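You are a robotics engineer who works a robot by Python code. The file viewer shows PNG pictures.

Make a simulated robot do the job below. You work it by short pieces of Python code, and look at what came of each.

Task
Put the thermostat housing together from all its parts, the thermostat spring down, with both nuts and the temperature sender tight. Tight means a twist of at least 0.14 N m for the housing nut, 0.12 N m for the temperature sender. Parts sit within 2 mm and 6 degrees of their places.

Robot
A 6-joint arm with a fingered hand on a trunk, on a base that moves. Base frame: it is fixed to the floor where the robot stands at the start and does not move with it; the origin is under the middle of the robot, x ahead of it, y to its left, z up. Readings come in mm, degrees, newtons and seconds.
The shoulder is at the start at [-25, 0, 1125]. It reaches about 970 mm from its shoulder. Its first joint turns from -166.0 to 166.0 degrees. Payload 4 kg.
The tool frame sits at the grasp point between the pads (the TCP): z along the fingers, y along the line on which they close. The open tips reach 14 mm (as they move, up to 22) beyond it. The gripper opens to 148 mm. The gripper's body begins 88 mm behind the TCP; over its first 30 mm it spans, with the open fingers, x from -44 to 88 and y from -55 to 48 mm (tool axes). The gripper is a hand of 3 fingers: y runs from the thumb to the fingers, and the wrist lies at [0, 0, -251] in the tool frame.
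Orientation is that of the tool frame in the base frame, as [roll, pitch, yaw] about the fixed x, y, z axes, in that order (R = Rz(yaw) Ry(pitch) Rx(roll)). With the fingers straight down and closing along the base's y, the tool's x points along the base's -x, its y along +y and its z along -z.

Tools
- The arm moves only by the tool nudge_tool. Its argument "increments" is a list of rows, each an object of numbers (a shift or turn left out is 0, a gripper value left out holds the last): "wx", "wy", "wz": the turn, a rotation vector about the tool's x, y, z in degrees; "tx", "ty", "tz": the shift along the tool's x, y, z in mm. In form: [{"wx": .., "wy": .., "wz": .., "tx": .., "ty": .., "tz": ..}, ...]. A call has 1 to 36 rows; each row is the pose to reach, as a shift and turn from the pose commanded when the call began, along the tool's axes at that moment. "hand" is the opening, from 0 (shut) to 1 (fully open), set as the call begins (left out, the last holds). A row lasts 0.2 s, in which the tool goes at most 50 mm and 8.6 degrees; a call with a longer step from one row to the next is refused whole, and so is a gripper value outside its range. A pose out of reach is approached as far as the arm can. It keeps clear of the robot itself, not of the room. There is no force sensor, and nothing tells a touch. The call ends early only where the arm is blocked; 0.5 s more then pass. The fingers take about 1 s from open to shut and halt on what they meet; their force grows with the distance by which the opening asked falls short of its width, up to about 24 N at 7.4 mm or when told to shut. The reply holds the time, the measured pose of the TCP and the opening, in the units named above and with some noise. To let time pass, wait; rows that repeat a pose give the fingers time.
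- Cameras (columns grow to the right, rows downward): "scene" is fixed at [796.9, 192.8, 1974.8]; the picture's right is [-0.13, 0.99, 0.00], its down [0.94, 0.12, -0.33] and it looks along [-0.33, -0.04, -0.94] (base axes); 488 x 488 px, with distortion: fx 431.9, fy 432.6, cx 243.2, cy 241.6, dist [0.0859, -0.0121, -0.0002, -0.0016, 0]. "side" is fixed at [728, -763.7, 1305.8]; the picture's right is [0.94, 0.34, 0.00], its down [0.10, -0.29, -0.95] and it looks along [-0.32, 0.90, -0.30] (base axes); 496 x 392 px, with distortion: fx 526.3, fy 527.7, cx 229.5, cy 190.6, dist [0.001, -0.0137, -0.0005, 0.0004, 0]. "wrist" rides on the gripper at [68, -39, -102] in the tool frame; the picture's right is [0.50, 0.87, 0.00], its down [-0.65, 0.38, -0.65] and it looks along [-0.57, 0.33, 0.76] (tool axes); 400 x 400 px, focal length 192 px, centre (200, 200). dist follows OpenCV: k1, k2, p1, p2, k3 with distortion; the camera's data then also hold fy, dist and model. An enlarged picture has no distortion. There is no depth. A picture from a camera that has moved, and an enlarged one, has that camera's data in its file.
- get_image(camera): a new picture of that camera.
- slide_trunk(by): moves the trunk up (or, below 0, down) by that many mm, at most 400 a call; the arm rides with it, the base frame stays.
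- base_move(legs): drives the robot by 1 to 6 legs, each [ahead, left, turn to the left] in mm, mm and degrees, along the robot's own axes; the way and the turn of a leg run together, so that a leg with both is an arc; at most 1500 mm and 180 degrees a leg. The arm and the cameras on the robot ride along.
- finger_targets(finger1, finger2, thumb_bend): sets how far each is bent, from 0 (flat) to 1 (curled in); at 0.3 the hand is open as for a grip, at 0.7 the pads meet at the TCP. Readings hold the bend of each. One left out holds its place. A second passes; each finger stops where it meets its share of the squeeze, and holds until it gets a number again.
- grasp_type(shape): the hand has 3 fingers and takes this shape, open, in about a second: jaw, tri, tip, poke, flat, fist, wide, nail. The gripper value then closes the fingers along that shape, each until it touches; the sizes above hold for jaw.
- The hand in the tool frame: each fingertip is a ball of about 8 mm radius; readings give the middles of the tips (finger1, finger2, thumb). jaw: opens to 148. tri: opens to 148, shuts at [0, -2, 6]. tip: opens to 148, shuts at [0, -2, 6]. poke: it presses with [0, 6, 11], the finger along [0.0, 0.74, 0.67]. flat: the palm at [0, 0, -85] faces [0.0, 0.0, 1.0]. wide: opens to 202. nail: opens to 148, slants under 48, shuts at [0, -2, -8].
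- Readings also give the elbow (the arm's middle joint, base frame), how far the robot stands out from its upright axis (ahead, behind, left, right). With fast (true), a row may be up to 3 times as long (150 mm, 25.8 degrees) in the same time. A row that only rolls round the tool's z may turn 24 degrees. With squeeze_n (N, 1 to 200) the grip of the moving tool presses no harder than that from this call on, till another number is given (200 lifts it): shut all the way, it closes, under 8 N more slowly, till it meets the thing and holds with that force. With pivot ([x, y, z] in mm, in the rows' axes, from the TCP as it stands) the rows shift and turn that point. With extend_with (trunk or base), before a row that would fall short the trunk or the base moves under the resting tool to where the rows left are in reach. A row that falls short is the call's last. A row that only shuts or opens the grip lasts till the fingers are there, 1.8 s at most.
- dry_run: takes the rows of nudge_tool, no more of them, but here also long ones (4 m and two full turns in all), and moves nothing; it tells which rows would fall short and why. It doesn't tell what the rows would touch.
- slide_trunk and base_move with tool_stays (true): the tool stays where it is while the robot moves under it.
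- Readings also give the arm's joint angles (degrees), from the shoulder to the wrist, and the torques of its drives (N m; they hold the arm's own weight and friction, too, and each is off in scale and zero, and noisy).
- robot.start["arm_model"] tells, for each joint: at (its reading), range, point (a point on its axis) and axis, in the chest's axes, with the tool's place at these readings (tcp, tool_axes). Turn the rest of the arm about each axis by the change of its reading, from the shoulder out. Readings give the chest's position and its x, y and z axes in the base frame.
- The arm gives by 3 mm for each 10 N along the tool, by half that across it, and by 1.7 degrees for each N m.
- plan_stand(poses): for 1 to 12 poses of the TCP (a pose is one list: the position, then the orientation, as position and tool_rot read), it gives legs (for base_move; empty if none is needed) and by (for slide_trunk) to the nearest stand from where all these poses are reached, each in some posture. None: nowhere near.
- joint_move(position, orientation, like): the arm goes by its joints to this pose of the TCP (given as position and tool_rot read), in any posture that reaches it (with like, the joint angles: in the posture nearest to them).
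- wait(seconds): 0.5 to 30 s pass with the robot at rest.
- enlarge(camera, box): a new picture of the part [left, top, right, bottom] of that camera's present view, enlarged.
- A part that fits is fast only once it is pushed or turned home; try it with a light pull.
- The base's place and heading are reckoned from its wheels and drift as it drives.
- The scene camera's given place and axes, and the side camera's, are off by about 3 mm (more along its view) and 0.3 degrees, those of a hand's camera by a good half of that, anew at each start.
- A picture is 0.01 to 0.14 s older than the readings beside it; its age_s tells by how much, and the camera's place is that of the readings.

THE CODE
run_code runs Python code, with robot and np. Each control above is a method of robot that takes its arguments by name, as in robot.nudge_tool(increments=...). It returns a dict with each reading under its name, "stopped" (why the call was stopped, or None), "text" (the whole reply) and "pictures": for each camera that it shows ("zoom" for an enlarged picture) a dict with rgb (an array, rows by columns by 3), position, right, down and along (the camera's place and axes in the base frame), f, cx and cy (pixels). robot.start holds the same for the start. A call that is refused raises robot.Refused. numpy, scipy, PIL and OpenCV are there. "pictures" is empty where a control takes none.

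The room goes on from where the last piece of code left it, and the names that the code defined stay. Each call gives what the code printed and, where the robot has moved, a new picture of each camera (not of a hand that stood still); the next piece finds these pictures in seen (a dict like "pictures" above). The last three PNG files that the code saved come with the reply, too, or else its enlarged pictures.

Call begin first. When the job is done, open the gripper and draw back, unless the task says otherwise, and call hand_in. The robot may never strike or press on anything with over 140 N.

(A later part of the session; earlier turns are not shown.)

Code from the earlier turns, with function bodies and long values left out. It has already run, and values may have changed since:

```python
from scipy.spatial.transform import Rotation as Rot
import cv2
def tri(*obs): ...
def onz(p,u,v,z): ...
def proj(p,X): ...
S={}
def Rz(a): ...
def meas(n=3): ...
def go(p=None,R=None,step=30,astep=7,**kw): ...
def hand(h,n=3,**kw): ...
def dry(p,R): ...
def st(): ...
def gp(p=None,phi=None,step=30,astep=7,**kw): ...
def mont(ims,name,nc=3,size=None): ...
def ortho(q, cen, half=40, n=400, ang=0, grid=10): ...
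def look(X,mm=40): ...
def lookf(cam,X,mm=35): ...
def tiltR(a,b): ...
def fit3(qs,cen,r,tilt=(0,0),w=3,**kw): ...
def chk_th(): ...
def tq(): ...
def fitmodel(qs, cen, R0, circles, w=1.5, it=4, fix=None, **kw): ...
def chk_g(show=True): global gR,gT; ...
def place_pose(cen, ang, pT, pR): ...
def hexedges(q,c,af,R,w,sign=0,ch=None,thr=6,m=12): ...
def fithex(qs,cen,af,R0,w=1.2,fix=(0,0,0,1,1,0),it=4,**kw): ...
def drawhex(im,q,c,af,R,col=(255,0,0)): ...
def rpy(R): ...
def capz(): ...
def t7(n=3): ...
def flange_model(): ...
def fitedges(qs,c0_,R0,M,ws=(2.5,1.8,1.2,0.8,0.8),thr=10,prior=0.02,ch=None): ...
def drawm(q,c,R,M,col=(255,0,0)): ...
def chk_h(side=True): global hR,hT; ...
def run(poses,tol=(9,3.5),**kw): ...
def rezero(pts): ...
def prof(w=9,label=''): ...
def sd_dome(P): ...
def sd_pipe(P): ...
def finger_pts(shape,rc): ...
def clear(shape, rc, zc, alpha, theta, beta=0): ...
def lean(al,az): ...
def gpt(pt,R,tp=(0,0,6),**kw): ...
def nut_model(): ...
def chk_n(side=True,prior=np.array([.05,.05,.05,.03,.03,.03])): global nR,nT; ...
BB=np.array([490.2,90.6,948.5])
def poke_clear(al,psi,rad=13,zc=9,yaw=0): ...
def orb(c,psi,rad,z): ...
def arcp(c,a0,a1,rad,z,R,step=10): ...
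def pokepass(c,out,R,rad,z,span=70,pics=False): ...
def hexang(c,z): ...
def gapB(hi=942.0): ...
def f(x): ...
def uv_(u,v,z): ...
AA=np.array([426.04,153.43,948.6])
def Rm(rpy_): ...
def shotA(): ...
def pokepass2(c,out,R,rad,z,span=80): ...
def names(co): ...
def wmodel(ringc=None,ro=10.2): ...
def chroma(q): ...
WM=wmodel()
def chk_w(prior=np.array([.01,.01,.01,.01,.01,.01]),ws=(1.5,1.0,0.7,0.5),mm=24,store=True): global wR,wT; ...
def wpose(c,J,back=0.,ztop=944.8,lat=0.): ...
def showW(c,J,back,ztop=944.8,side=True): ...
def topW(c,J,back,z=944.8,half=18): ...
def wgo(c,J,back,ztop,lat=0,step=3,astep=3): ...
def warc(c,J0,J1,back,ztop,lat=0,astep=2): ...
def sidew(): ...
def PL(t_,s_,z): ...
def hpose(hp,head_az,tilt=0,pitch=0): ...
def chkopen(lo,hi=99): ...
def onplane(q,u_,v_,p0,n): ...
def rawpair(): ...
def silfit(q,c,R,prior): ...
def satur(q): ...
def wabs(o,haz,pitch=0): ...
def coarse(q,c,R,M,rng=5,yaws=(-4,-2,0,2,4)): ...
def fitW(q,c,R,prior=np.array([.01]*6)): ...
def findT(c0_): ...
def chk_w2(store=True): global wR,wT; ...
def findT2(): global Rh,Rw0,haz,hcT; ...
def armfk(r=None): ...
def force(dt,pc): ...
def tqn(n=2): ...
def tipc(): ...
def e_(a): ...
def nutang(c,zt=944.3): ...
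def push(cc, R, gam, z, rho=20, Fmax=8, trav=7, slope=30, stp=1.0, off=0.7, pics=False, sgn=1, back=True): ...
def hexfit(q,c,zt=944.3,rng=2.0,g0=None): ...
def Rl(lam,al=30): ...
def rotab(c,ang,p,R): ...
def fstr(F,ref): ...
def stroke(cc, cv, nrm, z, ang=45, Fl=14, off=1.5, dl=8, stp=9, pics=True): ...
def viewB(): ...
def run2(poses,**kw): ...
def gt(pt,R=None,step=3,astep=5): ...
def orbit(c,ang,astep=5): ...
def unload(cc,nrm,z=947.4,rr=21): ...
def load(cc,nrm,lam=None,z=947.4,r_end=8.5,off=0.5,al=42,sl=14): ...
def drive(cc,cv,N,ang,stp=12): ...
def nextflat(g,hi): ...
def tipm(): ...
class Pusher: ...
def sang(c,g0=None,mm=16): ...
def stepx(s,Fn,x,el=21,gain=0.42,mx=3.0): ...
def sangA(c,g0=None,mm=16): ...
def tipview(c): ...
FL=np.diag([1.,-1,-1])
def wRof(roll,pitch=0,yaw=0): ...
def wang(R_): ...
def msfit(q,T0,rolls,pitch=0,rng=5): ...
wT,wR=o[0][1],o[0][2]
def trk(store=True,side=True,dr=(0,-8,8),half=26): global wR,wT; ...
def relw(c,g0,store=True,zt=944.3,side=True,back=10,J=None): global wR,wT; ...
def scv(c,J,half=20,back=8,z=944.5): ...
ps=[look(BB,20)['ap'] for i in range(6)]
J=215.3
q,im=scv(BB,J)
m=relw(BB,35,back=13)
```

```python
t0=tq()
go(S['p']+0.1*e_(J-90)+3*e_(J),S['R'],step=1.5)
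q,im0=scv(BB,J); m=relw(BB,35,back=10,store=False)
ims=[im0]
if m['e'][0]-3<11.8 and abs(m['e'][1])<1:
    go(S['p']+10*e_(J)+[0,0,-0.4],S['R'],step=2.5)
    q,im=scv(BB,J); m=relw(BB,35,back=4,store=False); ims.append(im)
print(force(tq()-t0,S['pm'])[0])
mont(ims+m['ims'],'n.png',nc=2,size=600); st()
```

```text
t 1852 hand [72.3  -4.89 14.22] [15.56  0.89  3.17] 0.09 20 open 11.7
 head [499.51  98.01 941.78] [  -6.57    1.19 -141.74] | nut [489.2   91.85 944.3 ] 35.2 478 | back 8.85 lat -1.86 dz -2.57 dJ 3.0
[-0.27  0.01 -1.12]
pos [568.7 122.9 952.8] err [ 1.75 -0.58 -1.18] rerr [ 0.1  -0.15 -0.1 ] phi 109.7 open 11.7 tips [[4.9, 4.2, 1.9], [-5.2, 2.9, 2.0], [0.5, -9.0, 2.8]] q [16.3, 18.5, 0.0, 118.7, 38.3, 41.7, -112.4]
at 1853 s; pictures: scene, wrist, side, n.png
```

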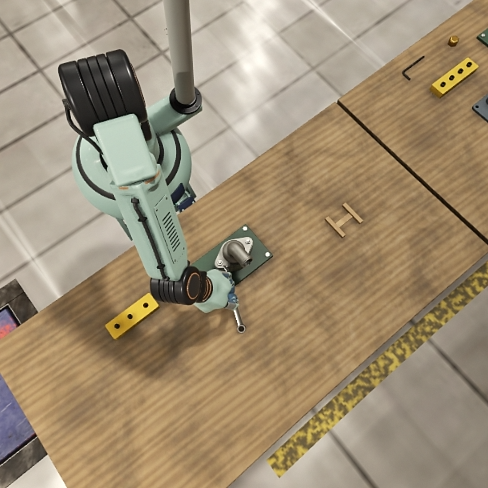

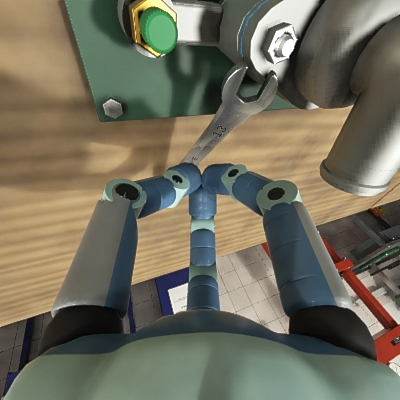

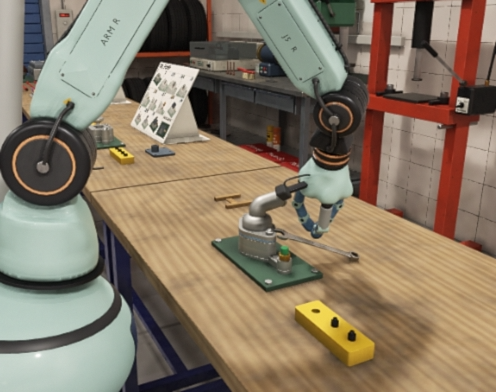

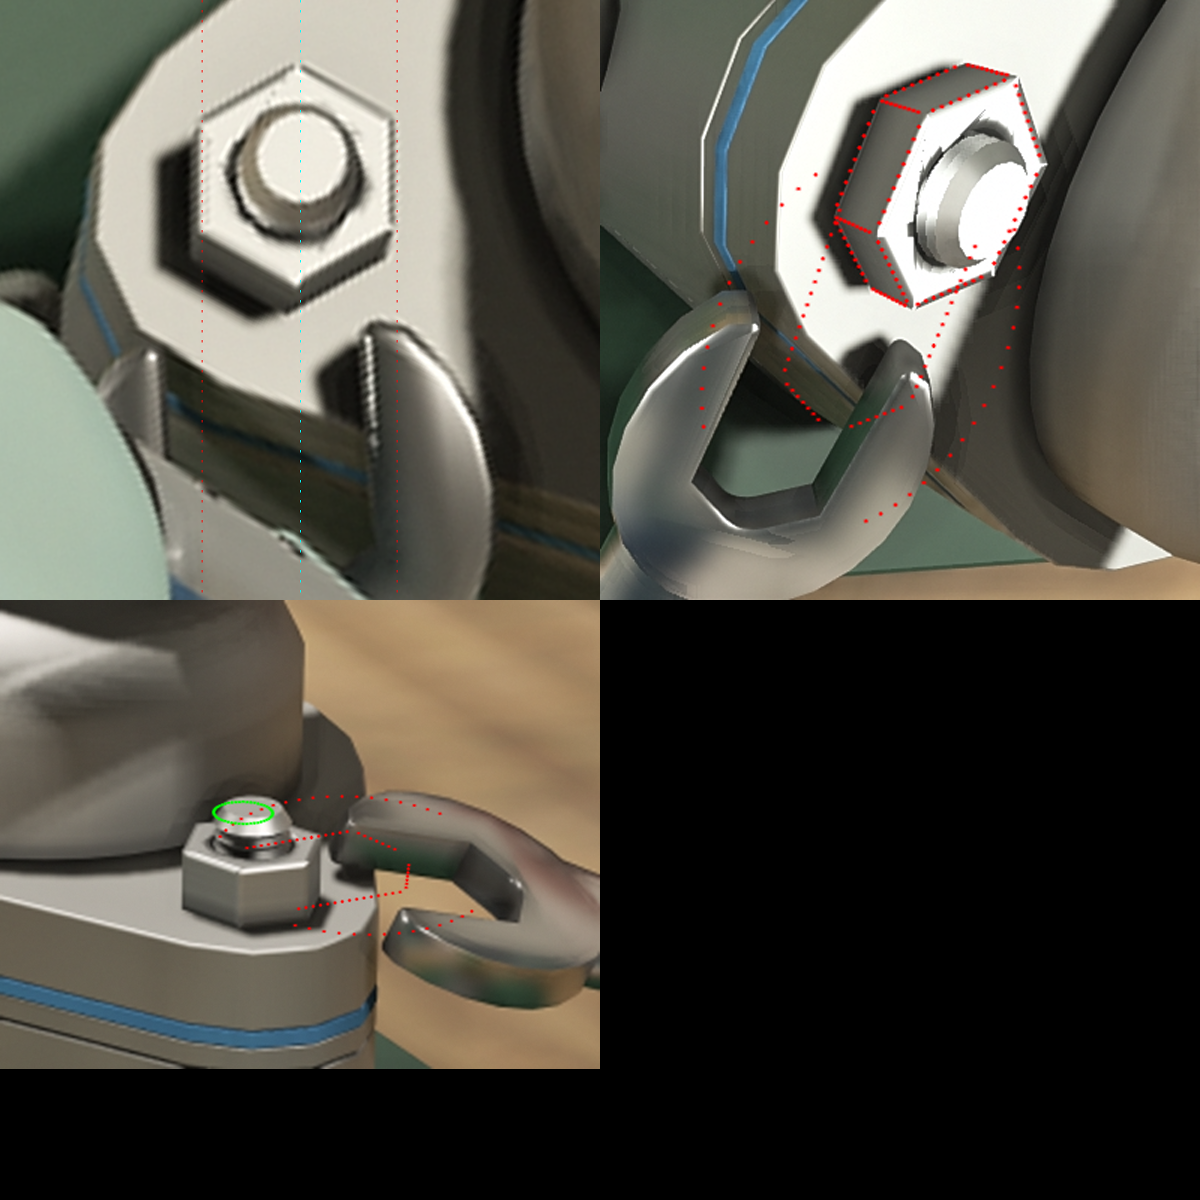

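```python
go(S['p']+[8,-5,30],S['R'],step=8)
gp([585,130,990],phi=115,step=10,astep=5) if S.update(phi=110) is None else None
hand(0.3,n=4,squeeze_n=16)
qs=lookf('side',np.array([565,130,910.]),110); qc=lookf('scene',np.array([565,130,910.]),110); qw=look(np.array([505,100,938.]),30)
mont([qs['rgb'],qc['rgb'],qw['rgb']],'n.png',nc=3,size=650); st()
```

```text
pos [586.5 128.2 987.5] err [ 1.5 -1.8 -2.5] rerr [ 0.04 -0.09 -0.1 ] phi 114.9 open 45.0 tips [[26.0, 15.0, 5.7], [-25.9, 14.6, 5.4], [-0.1, -30.1, 5.7]] q [4.5, 15.9, 0.0, 110.5, 0.8, 45.9, -75.6]
at 1857 s; pictures: scene, wrist, side, n.png
```

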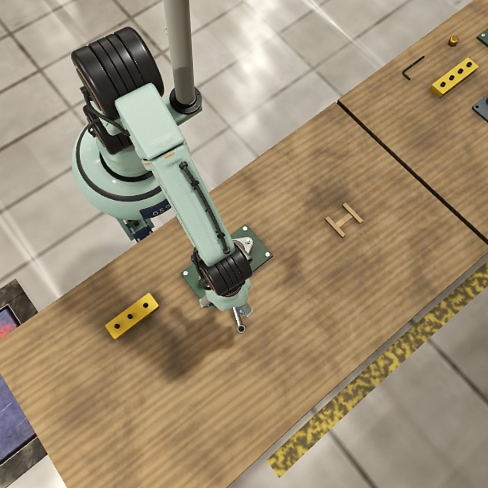

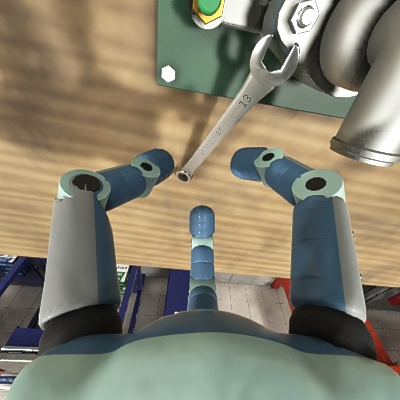

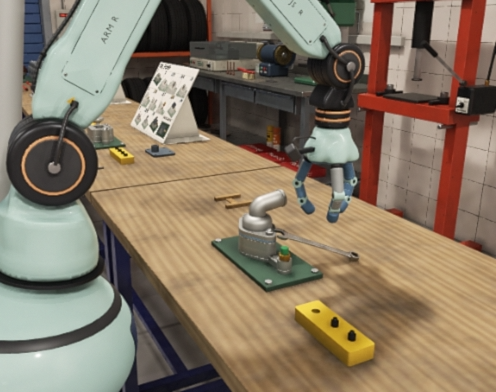

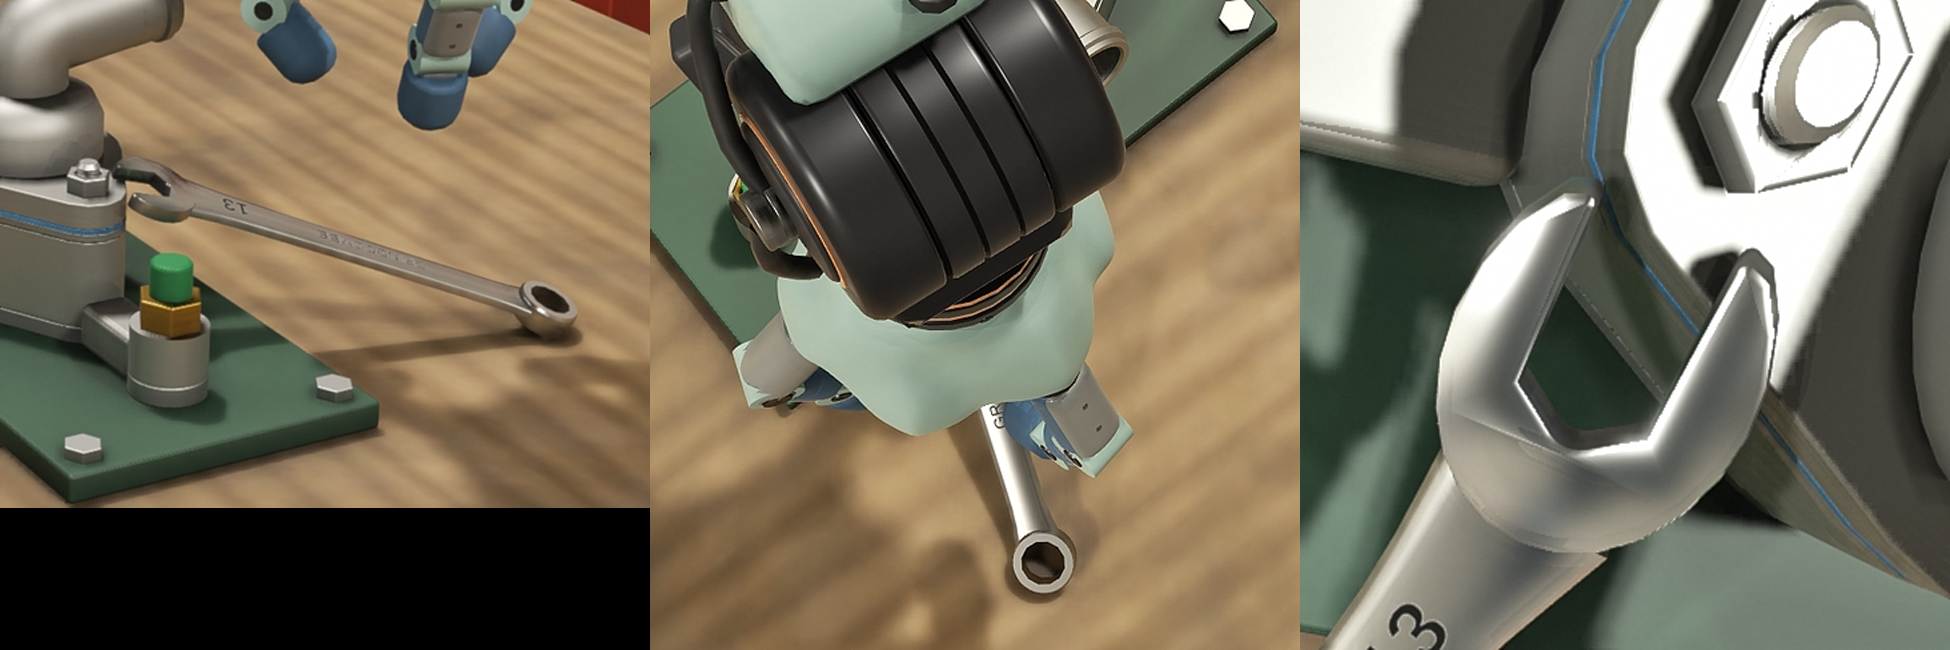

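```python
def Rwr(haz,pitch,roll): return Rz(haz)@Rm([0,-pitch,0])@Rm([roll,0,0])@Rz(15)
def wdesc(R):
    a=rpy(R@Rz(-15)); return np.array([a[2]%360,-a[1],a[0]])  # heading, pitch (head up), roll (left up)
def fitworld(q,c0_,inits,rng=5):
    qq=satur(q); out=[]
    for R0_ in inits:
        c,R=coarse(qq,np.array(c0_),R0_,WM,rng=rng,yaws=(-4,0,4)); c,R,e,n=fitedges([qq],c,R,WM,ws=(1.5,1.0,0.7,0.5),prior=np.array([.01]*6))
        out.append((n[0]-100*e,c,R,e,n[0]))
    out.sort(key=lambda o:-o[0]); return out
k=qw['rgb'].shape[0]/650
c0_=onz(qw,305*k,385*k,938.5)
o=fitworld(qw,c0_,[Rwr(203,19,r_) for r_ in (-8,-16,-24)])
for x in o: print(x[1],wdesc(x[2]),round(x[3],2),x[4])
ks=qs['rgb'].shape[1]/650; kc=qc['rgb'].shape[1]/650
ring=tri((qs,549*ks,299*ks),(qc,394*kc,563*kc)); print(ring)
ring=np.array(ring[0] if isinstance(ring,tuple) else ring)
d=o[0][1]-ring; print(np.linalg.norm(d),np.degrees(np.arctan2(d[1],d[0]))%360,np.degrees(np.arcsin(d[2]/np.linalg.norm(d))))
s_=lookf('side',o[0][1],30)
mont([drawm(qw,o[0][1],o[0][2],WM),drawm(s_,o[0][1],o[0][2],WM)],'n.png',nc=2,size=600)
```

```text
[509.17 101.45 935.73] [206.96  31.51  -9.14] 0.08 59
[509.36 100.99 937.45] [206.7   28.69  -5.14] 0.07 56
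[509.19 101.37 935.91] [206.71  31.34  -7.76] 0.08 57
(array([637.56, 162.35, 889.56]), [0.09, 0.09])
149.41581495297268 205.37885322079674 17.998750077531373
at 1857 s; pictures: n.png
```

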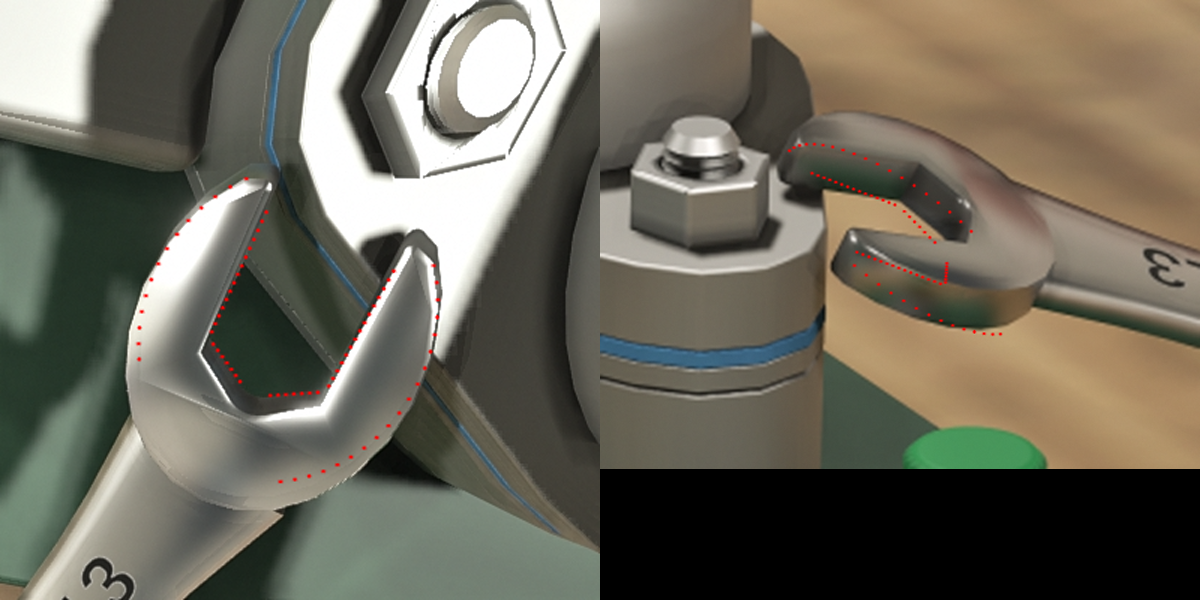

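```python
k=qw['rgb'].shape[1]/600; k2=s_['rgb'].shape[1]/600
tl=tri((qw,271*k,186*k),(s_,254*k2,234*k2)); tr=tri((qw,418*k,249*k),(s_,194*k2,143*k2)); cr=tri((qw,325*k,405*k),(s_,320*k2,165*k2))
print(tl,tr,cr)
Pm=np.array([[12.6,7.2,0],[12.6,-7.2,0],[-2.6,-6.8,0],[-150*np.cos(np.radians(15)),150*np.sin(np.radians(15)),1.5]])
Pw=np.array([tl[0],tr[0],cr[0],ring])
Rk,_=Rot.align_vectors(Pw-Pw.mean(0),Pm-Pm.mean(0)); Rk=Rk.as_matrix(); ck=Pw.mean(0)-Rk@Pm.mean(0)
print(ck,wdesc(Rk),Pw-(ck+Pm@Rk.T))
c,R,e,n=fitedges([satur(qw)],ck,Rk,WM,ws=(0.8,0.6,0.5),prior=np.array([.05,.05,.05,.05,.05,.05])); print(c,wdesc(R),e,n)
mont([drawm(qw,ck,Rk,WM),drawm(s_,ck,Rk,WM)],'n.png',nc=2,size=600)
```

```text
(array([506.94,  88.61, 941.09]), [0.33, 0.33]) (array([498.03, 100.01, 945.39]), [0.09, 0.09]) (array([508.92, 108.1 , 941.33]), [0.34, 0.34])
[511.08 101.75 939.93] [205.75  20.31 -12.54] [[ 0.92  0.38 -0.34]
 [ 0.12  0.62 -0.16]
 [-0.21 -0.56  0.18]
 [-0.83 -0.44  0.32]]
[510.76 101.16 939.43] [203.54  15.25 -10.79] 0.12230759831139551 [69]
at 1857 s; pictures: n.png
```

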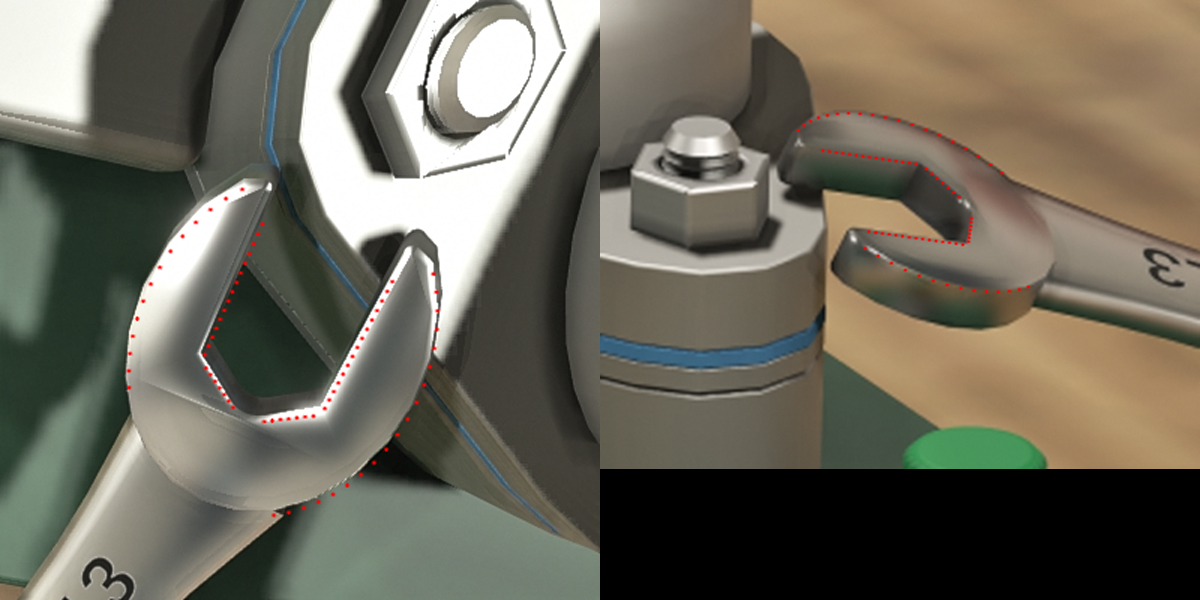

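```python
Cc=np.array([457.95,122.0,0]); SP=np.array([528.0,52.9,0])
def segd(P,a,b):
    a=np.array(a,float); d=np.array(b,float)-a; t=np.clip(((P-a)@d)/(d@d),0,1); return np.linalg.norm(P-a-t[:,None]*d,axis=1)
def handpts(r=11):
    P=[];R_=[];N=[]
    for nm,a in (('f1',30),('f2',150),('th',270)):
        u=np.array([np.cos(np.radians(a)),np.sin(np.radians(a)),0]); Z=np.array([0,0,1.])
        ch=[r*u+5*Z,(r+12)*u-7*Z,(34+0.55*(r-11))*u-39*Z,33*u-88*Z]
        for i in range(3):
            for t in np.linspace(0,1,6): P.append(ch[i]+(ch[i+1]-ch[i])*t); R_.append(11); N.append(nm)
    for z in (-100,-112,-124):
        for a in range(0,360,30): P.append([37*np.cos(np.radians(a)),37*np.sin(np.radians(a)),z]); R_.append(13); N.append('palm')
    for z in (-160,-200): P.append([0,0,z]); R_.append(42); N.append('flange')
    P.append([0,0,-251]); R_.append(65); N.append('wrist')
    P.append([75,-43,-111]); R_.append(24); N.append('cam')
    return np.array(P,float),np.array(R_,float),N
def clear(p,R,r=11):
    P,Rr,N=handpts(r); P=p+P@R.T; out=[]
    def cyl(c,rad,zt): 
        dr=np.hypot(*(P[:,:2]-c[:2]).T)-rad; dz=P[:,2]-zt; return np.where((dr>0)&(dz>0),np.hypot(dr,dz),np.maximum(dr,dz))
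    def box(c,az,hx,hy,zt):
        L=(P-np.r_[c[:2],0])@Rz(az); d=np.stack([abs(L[:,0])-hx,abs(L[:,1])-hy,L[:,2]-zt],1); return np.linalg.norm(np.maximum(d,0),axis=1)+np.minimum(d.max(1),0)
    obs={'pipe':segd(P,Cc+[0,0,977],Cc+55*e_(45.6)+[0,0,991])-16,'dome':cyl(Cc,28.5,965),'cap':cyl(SP,7,935),'hex':cyl(SP,14,920),
         'flange':np.minimum(np.minimum(cyl(BB,12,938),cyl(AA,12,938)),cyl(Cc,36,938)),'bench':P[:,2]-878,'plate':box(np.array([474,104]),135,110,60,893),'tray':box(np.array([643,-105]),135,66,22,914)}
    for k_,d in obs.items():
        d=d-Rr; i=d.argmin(); out.append((d[i],k_,N[i]))
    out.sort(); return ' '.join('%s/%s %.0f'%(k_,n_,d) for d,k_,n_ in out[:4])
u=Rwr(205.7,20.3,0)@Rz(-15)[:,0]; LL=82
hp=ck-LL*u-2.75*Rk[:,2]; print(hp)
def Rgrip(haz,pitch,al): return Rz(haz)@Rm([0,-pitch,0])@Rm([al,0,0])@FL   # al>0: finger side down
HP=np.array([0,-3.5,3.5])
for al in (35,45,55,65):
    R=Rgrip(205.7,20.3,al); p=hp-R@HP; print(al,np.round(R[:,2],2),clear(p,R,25),'|',dry(p,R)[:60].replace('\n',' '))
wTs,wRs=wT,wR
wR=wRof(-80); wT=HP+[LL,0,0]+2.75*wR[:,2]
for c,Js in ((BB,(95,80,65,50)),(AA,(-77.4,-95,-115,-135))):
    for J in Js:
        p,R=wpose(c,J,0,944.5); print(J,np.round(R[:,2],2),clear(p,R),'|',dry(p,R)[:170].replace('\n',' '))
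```

```text
[579.28 135.23 908.96]
35 [-0.01 -0.64 -0.77] bench/f2 3 plate/f1 12 pipe/cam 28 flange/f1 38 | every row is in reach fingertips at the last pose, as now be
45 [ 0.09 -0.74 -0.66] bench/f2 1 plate/f1 9 pipe/cam 16 flange/f1 37 | every row is in reach fingertips at the last pose, as now be
55 [ 0.18 -0.82 -0.54] bench/f2 -2 pipe/cam 6 plate/f1 8 flange/f1 35 | every row is in reach fingertips at the last pose, as now be
65 [ 0.26 -0.88 -0.4 ] bench/f2 -6 pipe/cam 2 plate/f1 5 flange/f1 33 | every row is in reach fingertips at the last pose, as now be
95 [-0.97  0.17 -0.17] hex/f1 4 tray/palm 7 cap/f1 8 plate/f1 25 | every row is in reach fingertips at the last pose, as now bent (base frame): [[482.0, 31.0, 922.0], [473.0, -20.0, 922.0], [469.0, 7.0, 967.0]]
80 [-0.89  0.42 -0.17] tray/wrist 5 hex/f1 15 cap/f1 20 plate/f1 25 | every row is in reach fingertips at the last pose, as now bent (base frame): [[467.0, 36.0, 922.0], [445.0, -12.0, 922.0], [449.0, 15.0, 967.0]]
65 [-0.75  0.63 -0.17] tray/wrist 4 plate/f1 25 hex/f1 28 bench/palm 29 | every row is in reach fingertips at the last pose, as now bent (base frame): [[454.0, 44.0, 922.0], [420.0, 4.0, 922.0], [431.0, 29.0, 967.0]]
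50 [-0.56  0.81 -0.17] plate/f1 25 bench/palm 29 flange/f1 34 tray/wrist 37 | every row is in reach fingertips at the last pose, as now bent (base frame): [[443.0, 55.0, 922.0], [401.0, 25.0, 922.0], [417.0, 46.0, 967.0]]
-77.4 [ 0.98 -0.04 -0.17] plate/f1 27 bench/palm 29 flange/f1 43 dome/f1 66 | every row is in reach fingertips at the last pose, as now bent (base frame): [[428.0, 211.0, 923.0], [430.0, 263.0, 923.0], [436.0, 237.0, 967.0]]
-95 [ 0.93 -0.34 -0.17] plate/f1 25 bench/palm 29 flange/f1 43 dome/f1 60 | every row is in reach fingertips at the last pose, as now bent (base frame): [[445.0, 208.0, 923.0], [463.0, 257.0, 923.0], [462.0, 230.0, 967.0]]
-115 [ 0.75 -0.63 -0.17] plate/f1 25 bench/palm 29 flange/f1 42 pipe/th 44 | every row is in reach fingertips at the last pose, as now bent (base frame): [[463.0, 199.0, 923.0], [497.0, 238.0, 923.0], [486.0, 213.0, 967.0]]
-135 [ 0.49 -0.85 -0.17] pipe/th 23 plate/f1 25 bench/palm 29 flange/f1 29 | every row is in reach fingertips at the last pose, as now bent (base frame): [[477.0, 183.0, 923.0], [522.0, 209.0, 923.0], [503.0, 189.0, 967.0]]
at 1857 s; pictures: scene, wrist, side
```

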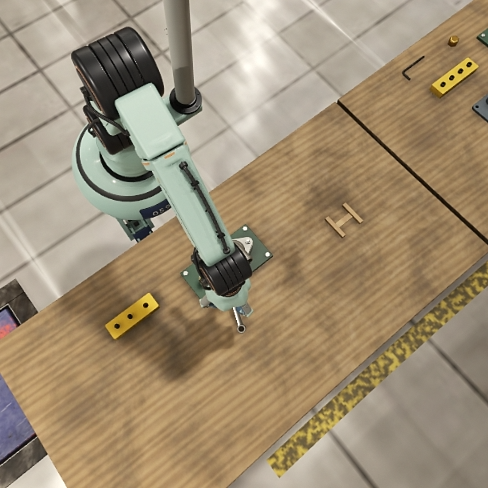

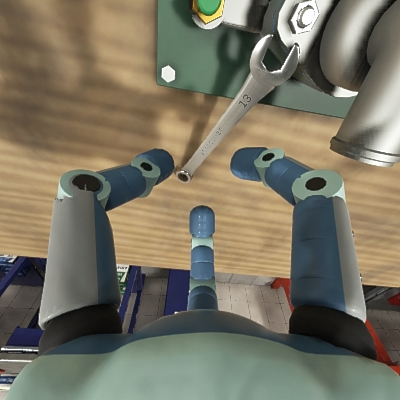

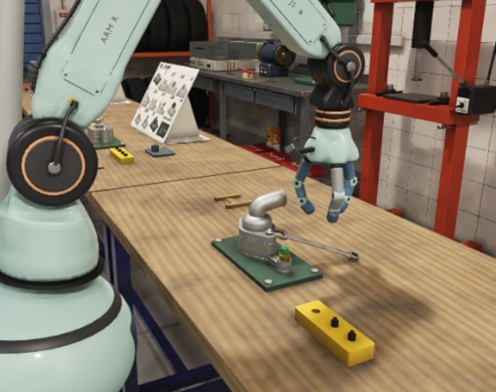

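```python
Rg=Rgrip(205.7,20.3,42); OF=np.array([1.0,0.0,0.0])
hand(34/148,n=3)
pg=hp-Rg@np.array([0,-6.2,3.5])-OF
go(pg-75*Rg[:,2]+[25,0,25],Rgrip(205.7,20.3,15),step=15,astep=5); print(clear(S['p'],S['R'],25))
go(pg-45*Rg[:,2],Rg,step=10,astep=5); print(clear(S['p'],S['R'],25))
go(pg-20*Rg[:,2],Rg,step=6); print(clear(S['p'],S['R'],25))
def wline(q,c,R,col=(255,0,0)):
    im=drawm(q,c,R,WM); Rh=R@Rz(-15)
    for s in (-6.5,6.5):
        for l in np.arange(20,140,3.):
            u_,v_=proj(q,c+Rh@np.array([-l,s,-0.85])); cv2.circle(im,(int(u_*16),int(v_*16)),14,col,-1,cv2.LINE_AA,4)
    return im
qs=lookf('side',hp,100); qw=look(hp,55)
mont([wline(qs,ck,Rk),wline(qw,ck,Rk)],'n.png',nc=2,size=750); st()
```

```text
pipe/f1 48 bench/f2 81 dome/f1 94 flange/f1 97
pipe/f1 28 bench/f2 31 plate/f1 45 flange/f1 47
bench/f2 14 plate/f1 25 pipe/f1 29 flange/f1 39
pos [574.  156.3 921.5] err [0.37 0.74 0.05] rerr [ 0.34 -0.06 -0.1 ] phi 132.7 open 33.2 tips [[21.4, 12.5, 6.9], [-22.5, 12.7, 6.1], [0.0, -25.3, 6.6]] q [-12.5, 46.4, 0.0, 81.2, -27.4, 84.8, -53.6]
at 1863 s; pictures: scene, wrist, side, n.png
```

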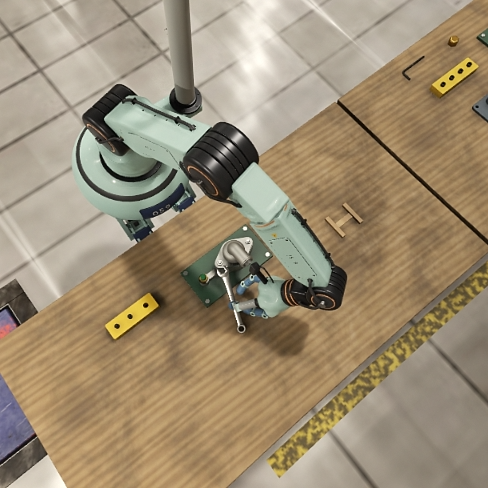

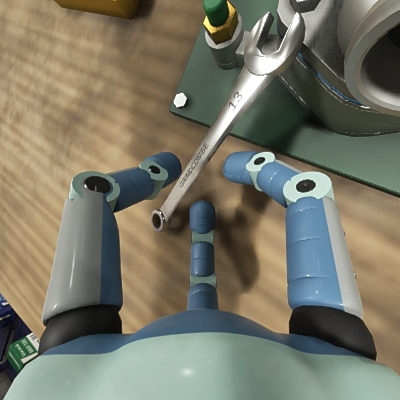

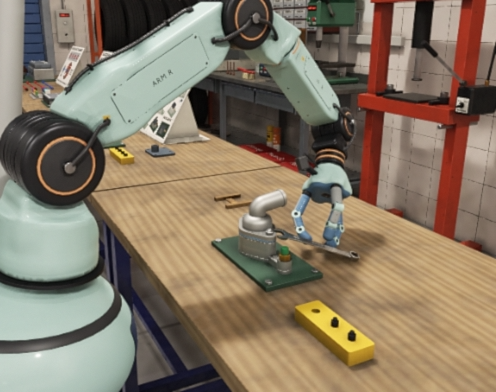

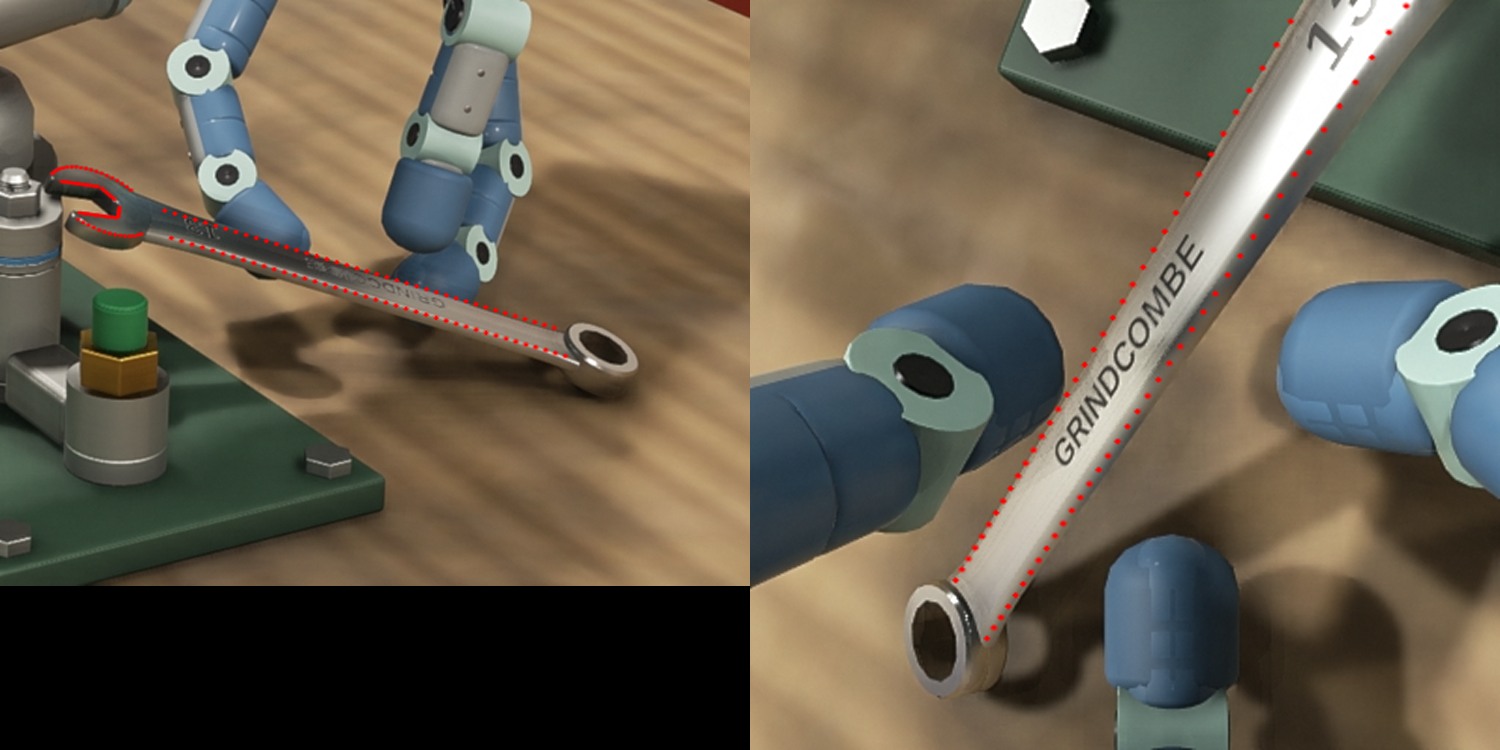

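```python
pm,Rm_=meas(2); print(Rm_.T@(hp-pm))
go(pg-5*Rg[:,2],Rg,step=4); print(clear(S['p'],S['R'],25))
hand(27/148,n=3)
pg2=hp-Rg@np.array([0,-5.0,3.7])-np.array([0.7,0.5,0])
go(pg2,Rg,step=2.5); print(clear(S['p'],S['R'],21.5))
pm,Rm_=meas(2); print(Rm_.T@(hp-pm))
qs=lookf('side',hp,100); qw=look(hp,55)
mont([wline(qs,ck,Rk),wline(qw,ck,Rk)],'n.png',nc=2,size=750); st()
```

```text
[-0.36 -7.16 24.37]
bench/f2 3 plate/f1 13 pipe/cam 20 flange/f1 36
bench/f2 3 plate/f1 11 pipe/cam 18 flange/f1 39
[-0.32 -3.89  2.5 ]
pos [576.8 139.1 908.4] err [ 1.09 -1.12 -0.  ] rerr [ 0.34 -0.06 -0.  ] phi 132.8 open 27.1 tips [[18.1, 10.9, 5.8], [-18.4, 11.2, 5.8], [0.5, -20.6, 6.0]] q [-11.5, 46.3, 0.0, 84.2, -28.2, 81.8, -53.0]
at 1869 s; pictures: scene, wrist, side, n.png
```

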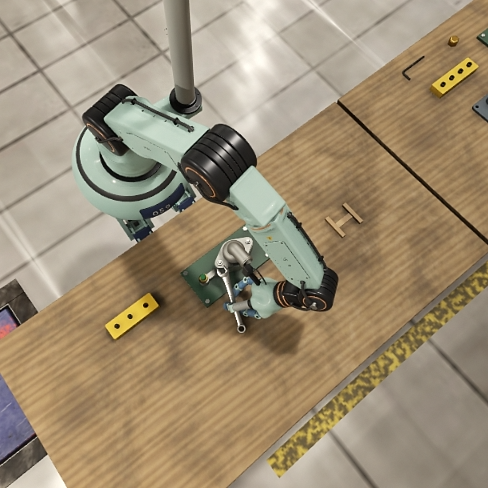

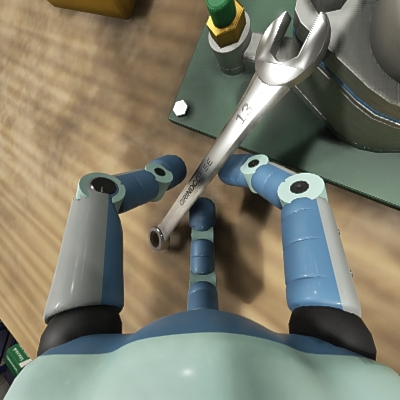

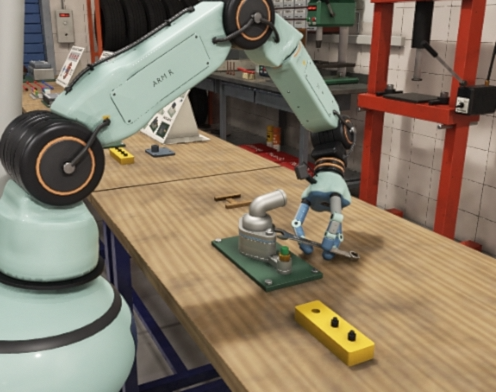

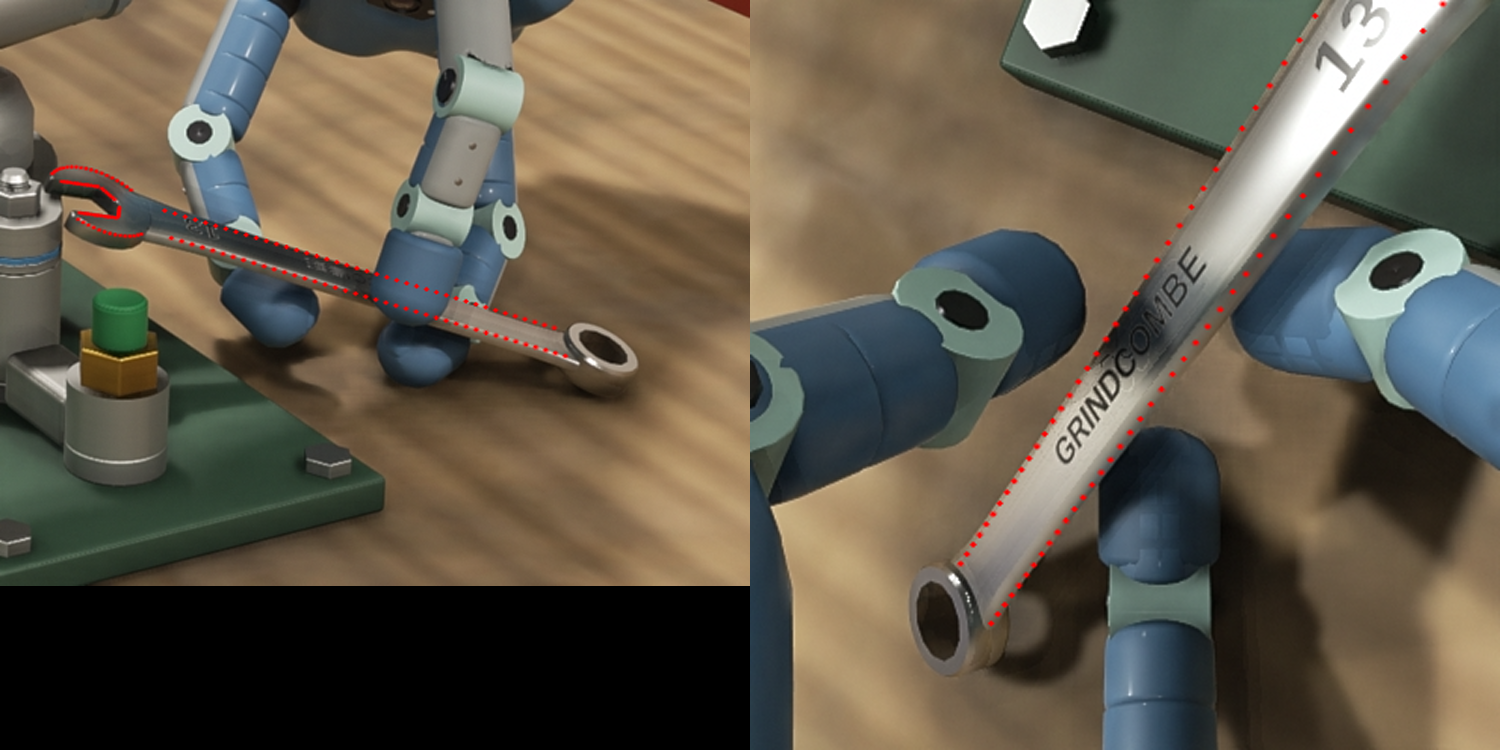

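```python
go(S['p']-0.9*Rg[:,2]-0.4*Rg[:,1],Rg,step=2)
hand(0,n=5,squeeze_n=18); st()
qs=lookf('side',hp,100); qw=look(hp,55)
mont([wline(qs,ck,Rk),wline(qw,ck,Rk)],'n.png',nc=2,size=750)
```

```text
pos [578.1 139.5 909.8] err [ 2.23 -1.14  0.52] rerr [ 0.34 -0.06 -0.  ] phi 132.8 open 2.1 tips [[4.2, -0.7, 5.0], [-3.1, -0.4, 4.8], [0.2, -10.0, 4.0]] q [-11.5, 46.2, 0.0, 84.2, -28.2, 82.0, -53.1]
at 1871 s; pictures: scene, wrist, side, n.png
```

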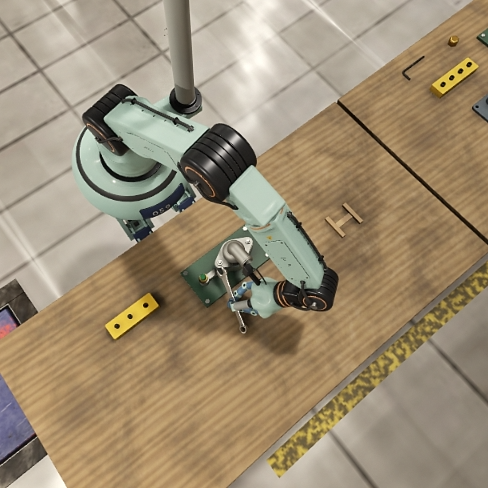

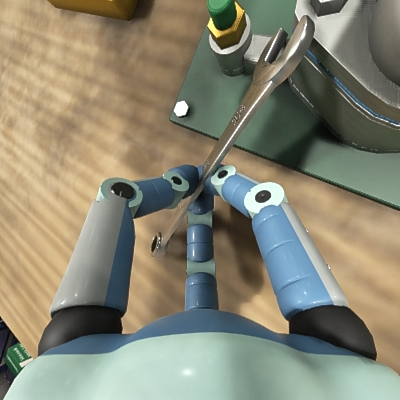

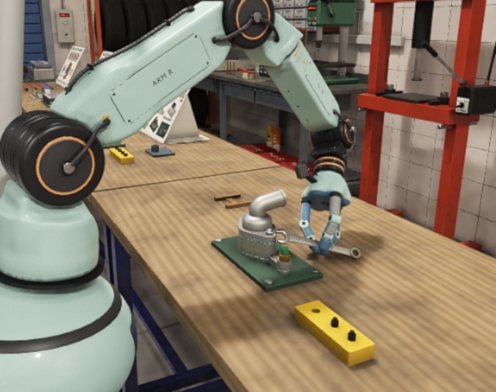

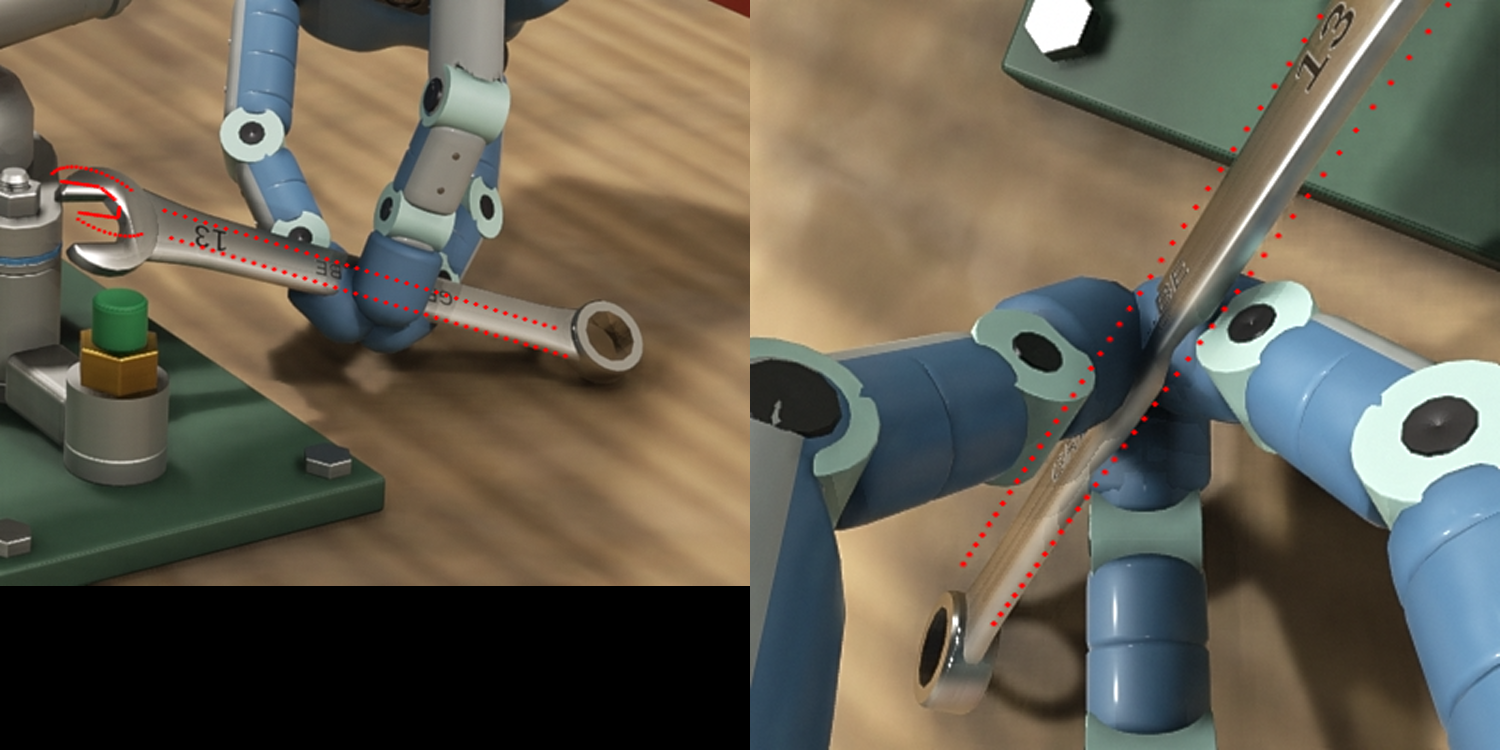

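```python
s1=lookf('side',np.array([513,103,935.]),26); s2=lookf('side',np.array([638,165,889.]),26)
w1=look(np.array([513,103,935.]),26); w2=look(np.array([638,165,889.]),26)
c1=lookf('scene',np.array([513,103,935.]),26); c2=lookf('scene',np.array([638,165,889.]),26)
mont([x['rgb'] for x in (s1,w1,c1,s2,w2,c2)],'n.png',nc=3,size=500)
print(force(tq(),S['pm'])[0],S['r']['bend'])
```

```text
[-1.15 13.99 19.07] [0.72, 0.72, 0.68]
at 1871 s; pictures: n.png
```

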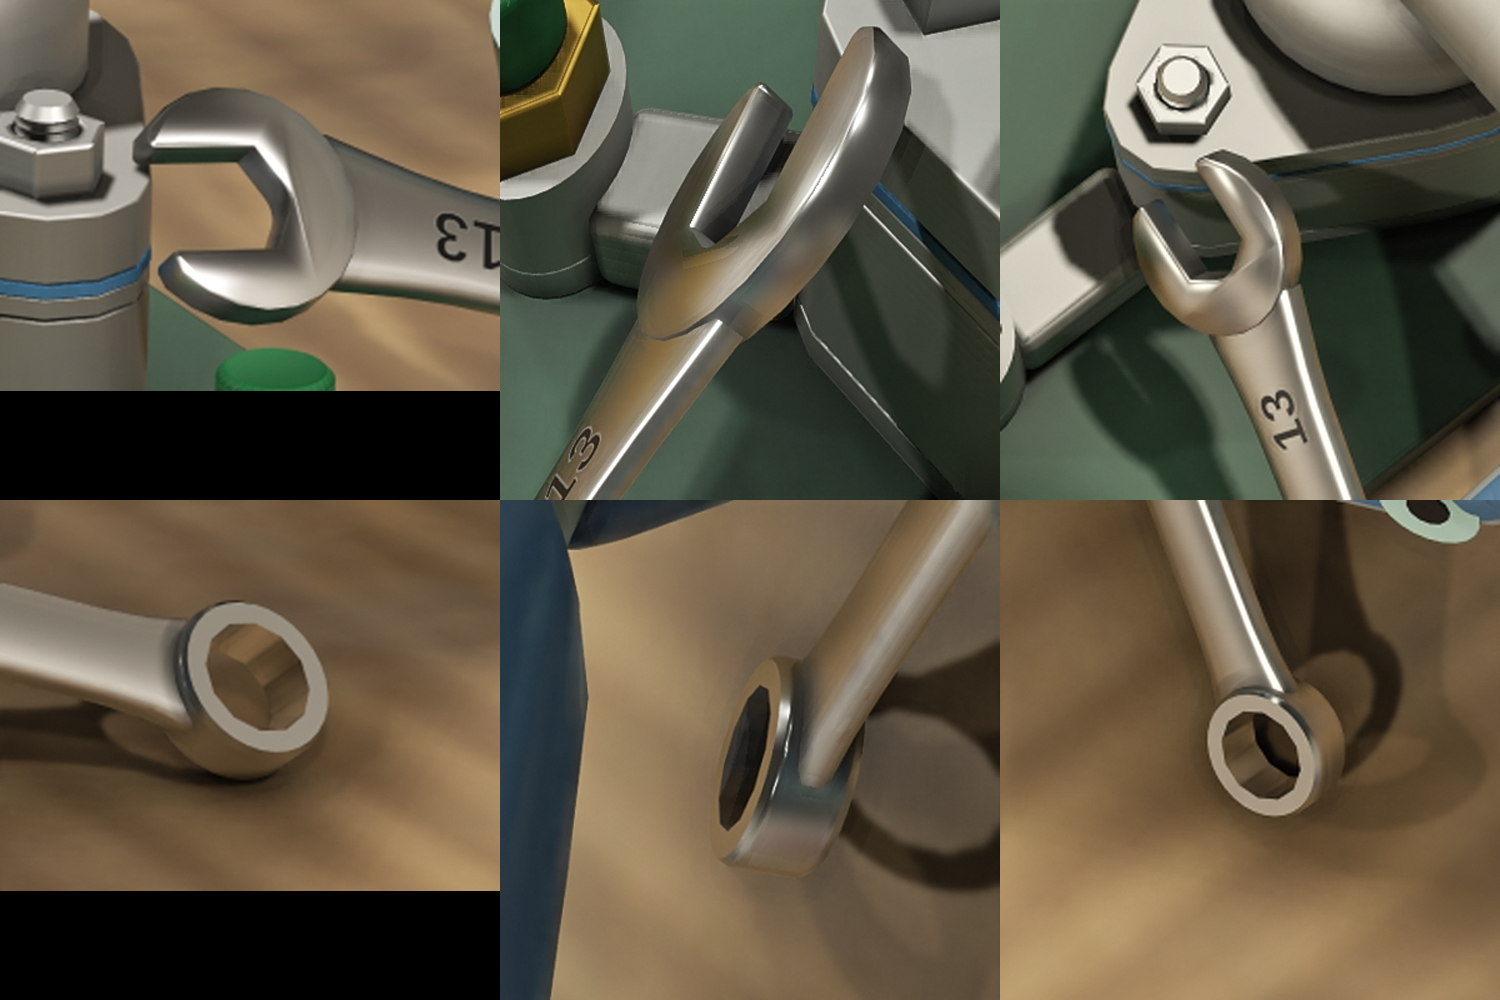

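```python
def ob(q,u,v,sz=500): k=q['rgb'].shape[1]/sz; return (q,u*k,v*k)
ringp=tri(ob(s2,258,177),ob(w2,245,259),ob(c2,261,256))
cR=tri(ob(s1,252,146),ob(c1,247,229)); cL=tri(ob(s1,270,249),ob(c1,191,281),ob(w1,191,227))
tR=tri(ob(s1,148,147),ob(c1,198,165),ob(w1,367,29)); tL=tri(ob(s1,173,257),ob(c1,144,210),ob(w1,258,87))
for x in (ringp,cR,cL,tR,tL): print(x)
Pm=np.array([[12.8,7.0,0],[12.8,-7.0,0],[-2.6,-6.8,0],[-2.6,6.8,0],[-150*np.cos(np.radians(15)),150*np.sin(np.radians(15)),1.5]])
Pw=np.array([tL[0],tR[0],cR[0],cL[0],ringp[0]])
Rk,_=Rot.align_vectors(Pw-Pw.mean(0),Pm-Pm.mean(0)); Rk=Rk.as_matrix(); ck=Pw.mean(0)-Rk@Pm.mean(0)
print(ck,wdesc(Rk),Pw-(ck+Pm@Rk.T))
pa=S['p']+np.array([0.9,-0.2,0.2])
wT=S['R'].T@(ck-pa); wR=S['R'].T@Rk; print(wT,wang(wR),'handle at grip',wT+wR@Rz(-15)@np.array([-wT[0],0,-2.75]))
mont([drawm(q_,ck,Rk,WM) for q_ in (s1,w1,c1)],'n.png',nc=3,size=500)
```

```text
(array([638.97, 165.4 , 891.58]), [0.21, 0.6, 0.52])
(array([512.55, 103.68, 941.5 ]), [0.67, 0.67])
(array([518.22,  94.69, 931.95]), [0.32, 0.66, 0.4])
(array([502.26,  94.41, 943.67]), [0.28, 0.67, 0.89])
(array([508.08,  85.67, 933.38]), [0.21, 0.51, 0.49])
[513.97  97.77 936.97] [208.83  18.14 -40.93] [[ 1.03  0.39 -0.61]
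 [ 0.73  0.51  0.14]
 [-0.7   0.07  0.25]
 [-0.4  -0.55 -0.02]
 [-0.66 -0.41  0.23]]
[79.97 -8.15  7.7 ] [-81.87   3.57   0.78] handle at grip [ 0.18 -4.34  3.11]
at 1871 s; pictures: n.png
```

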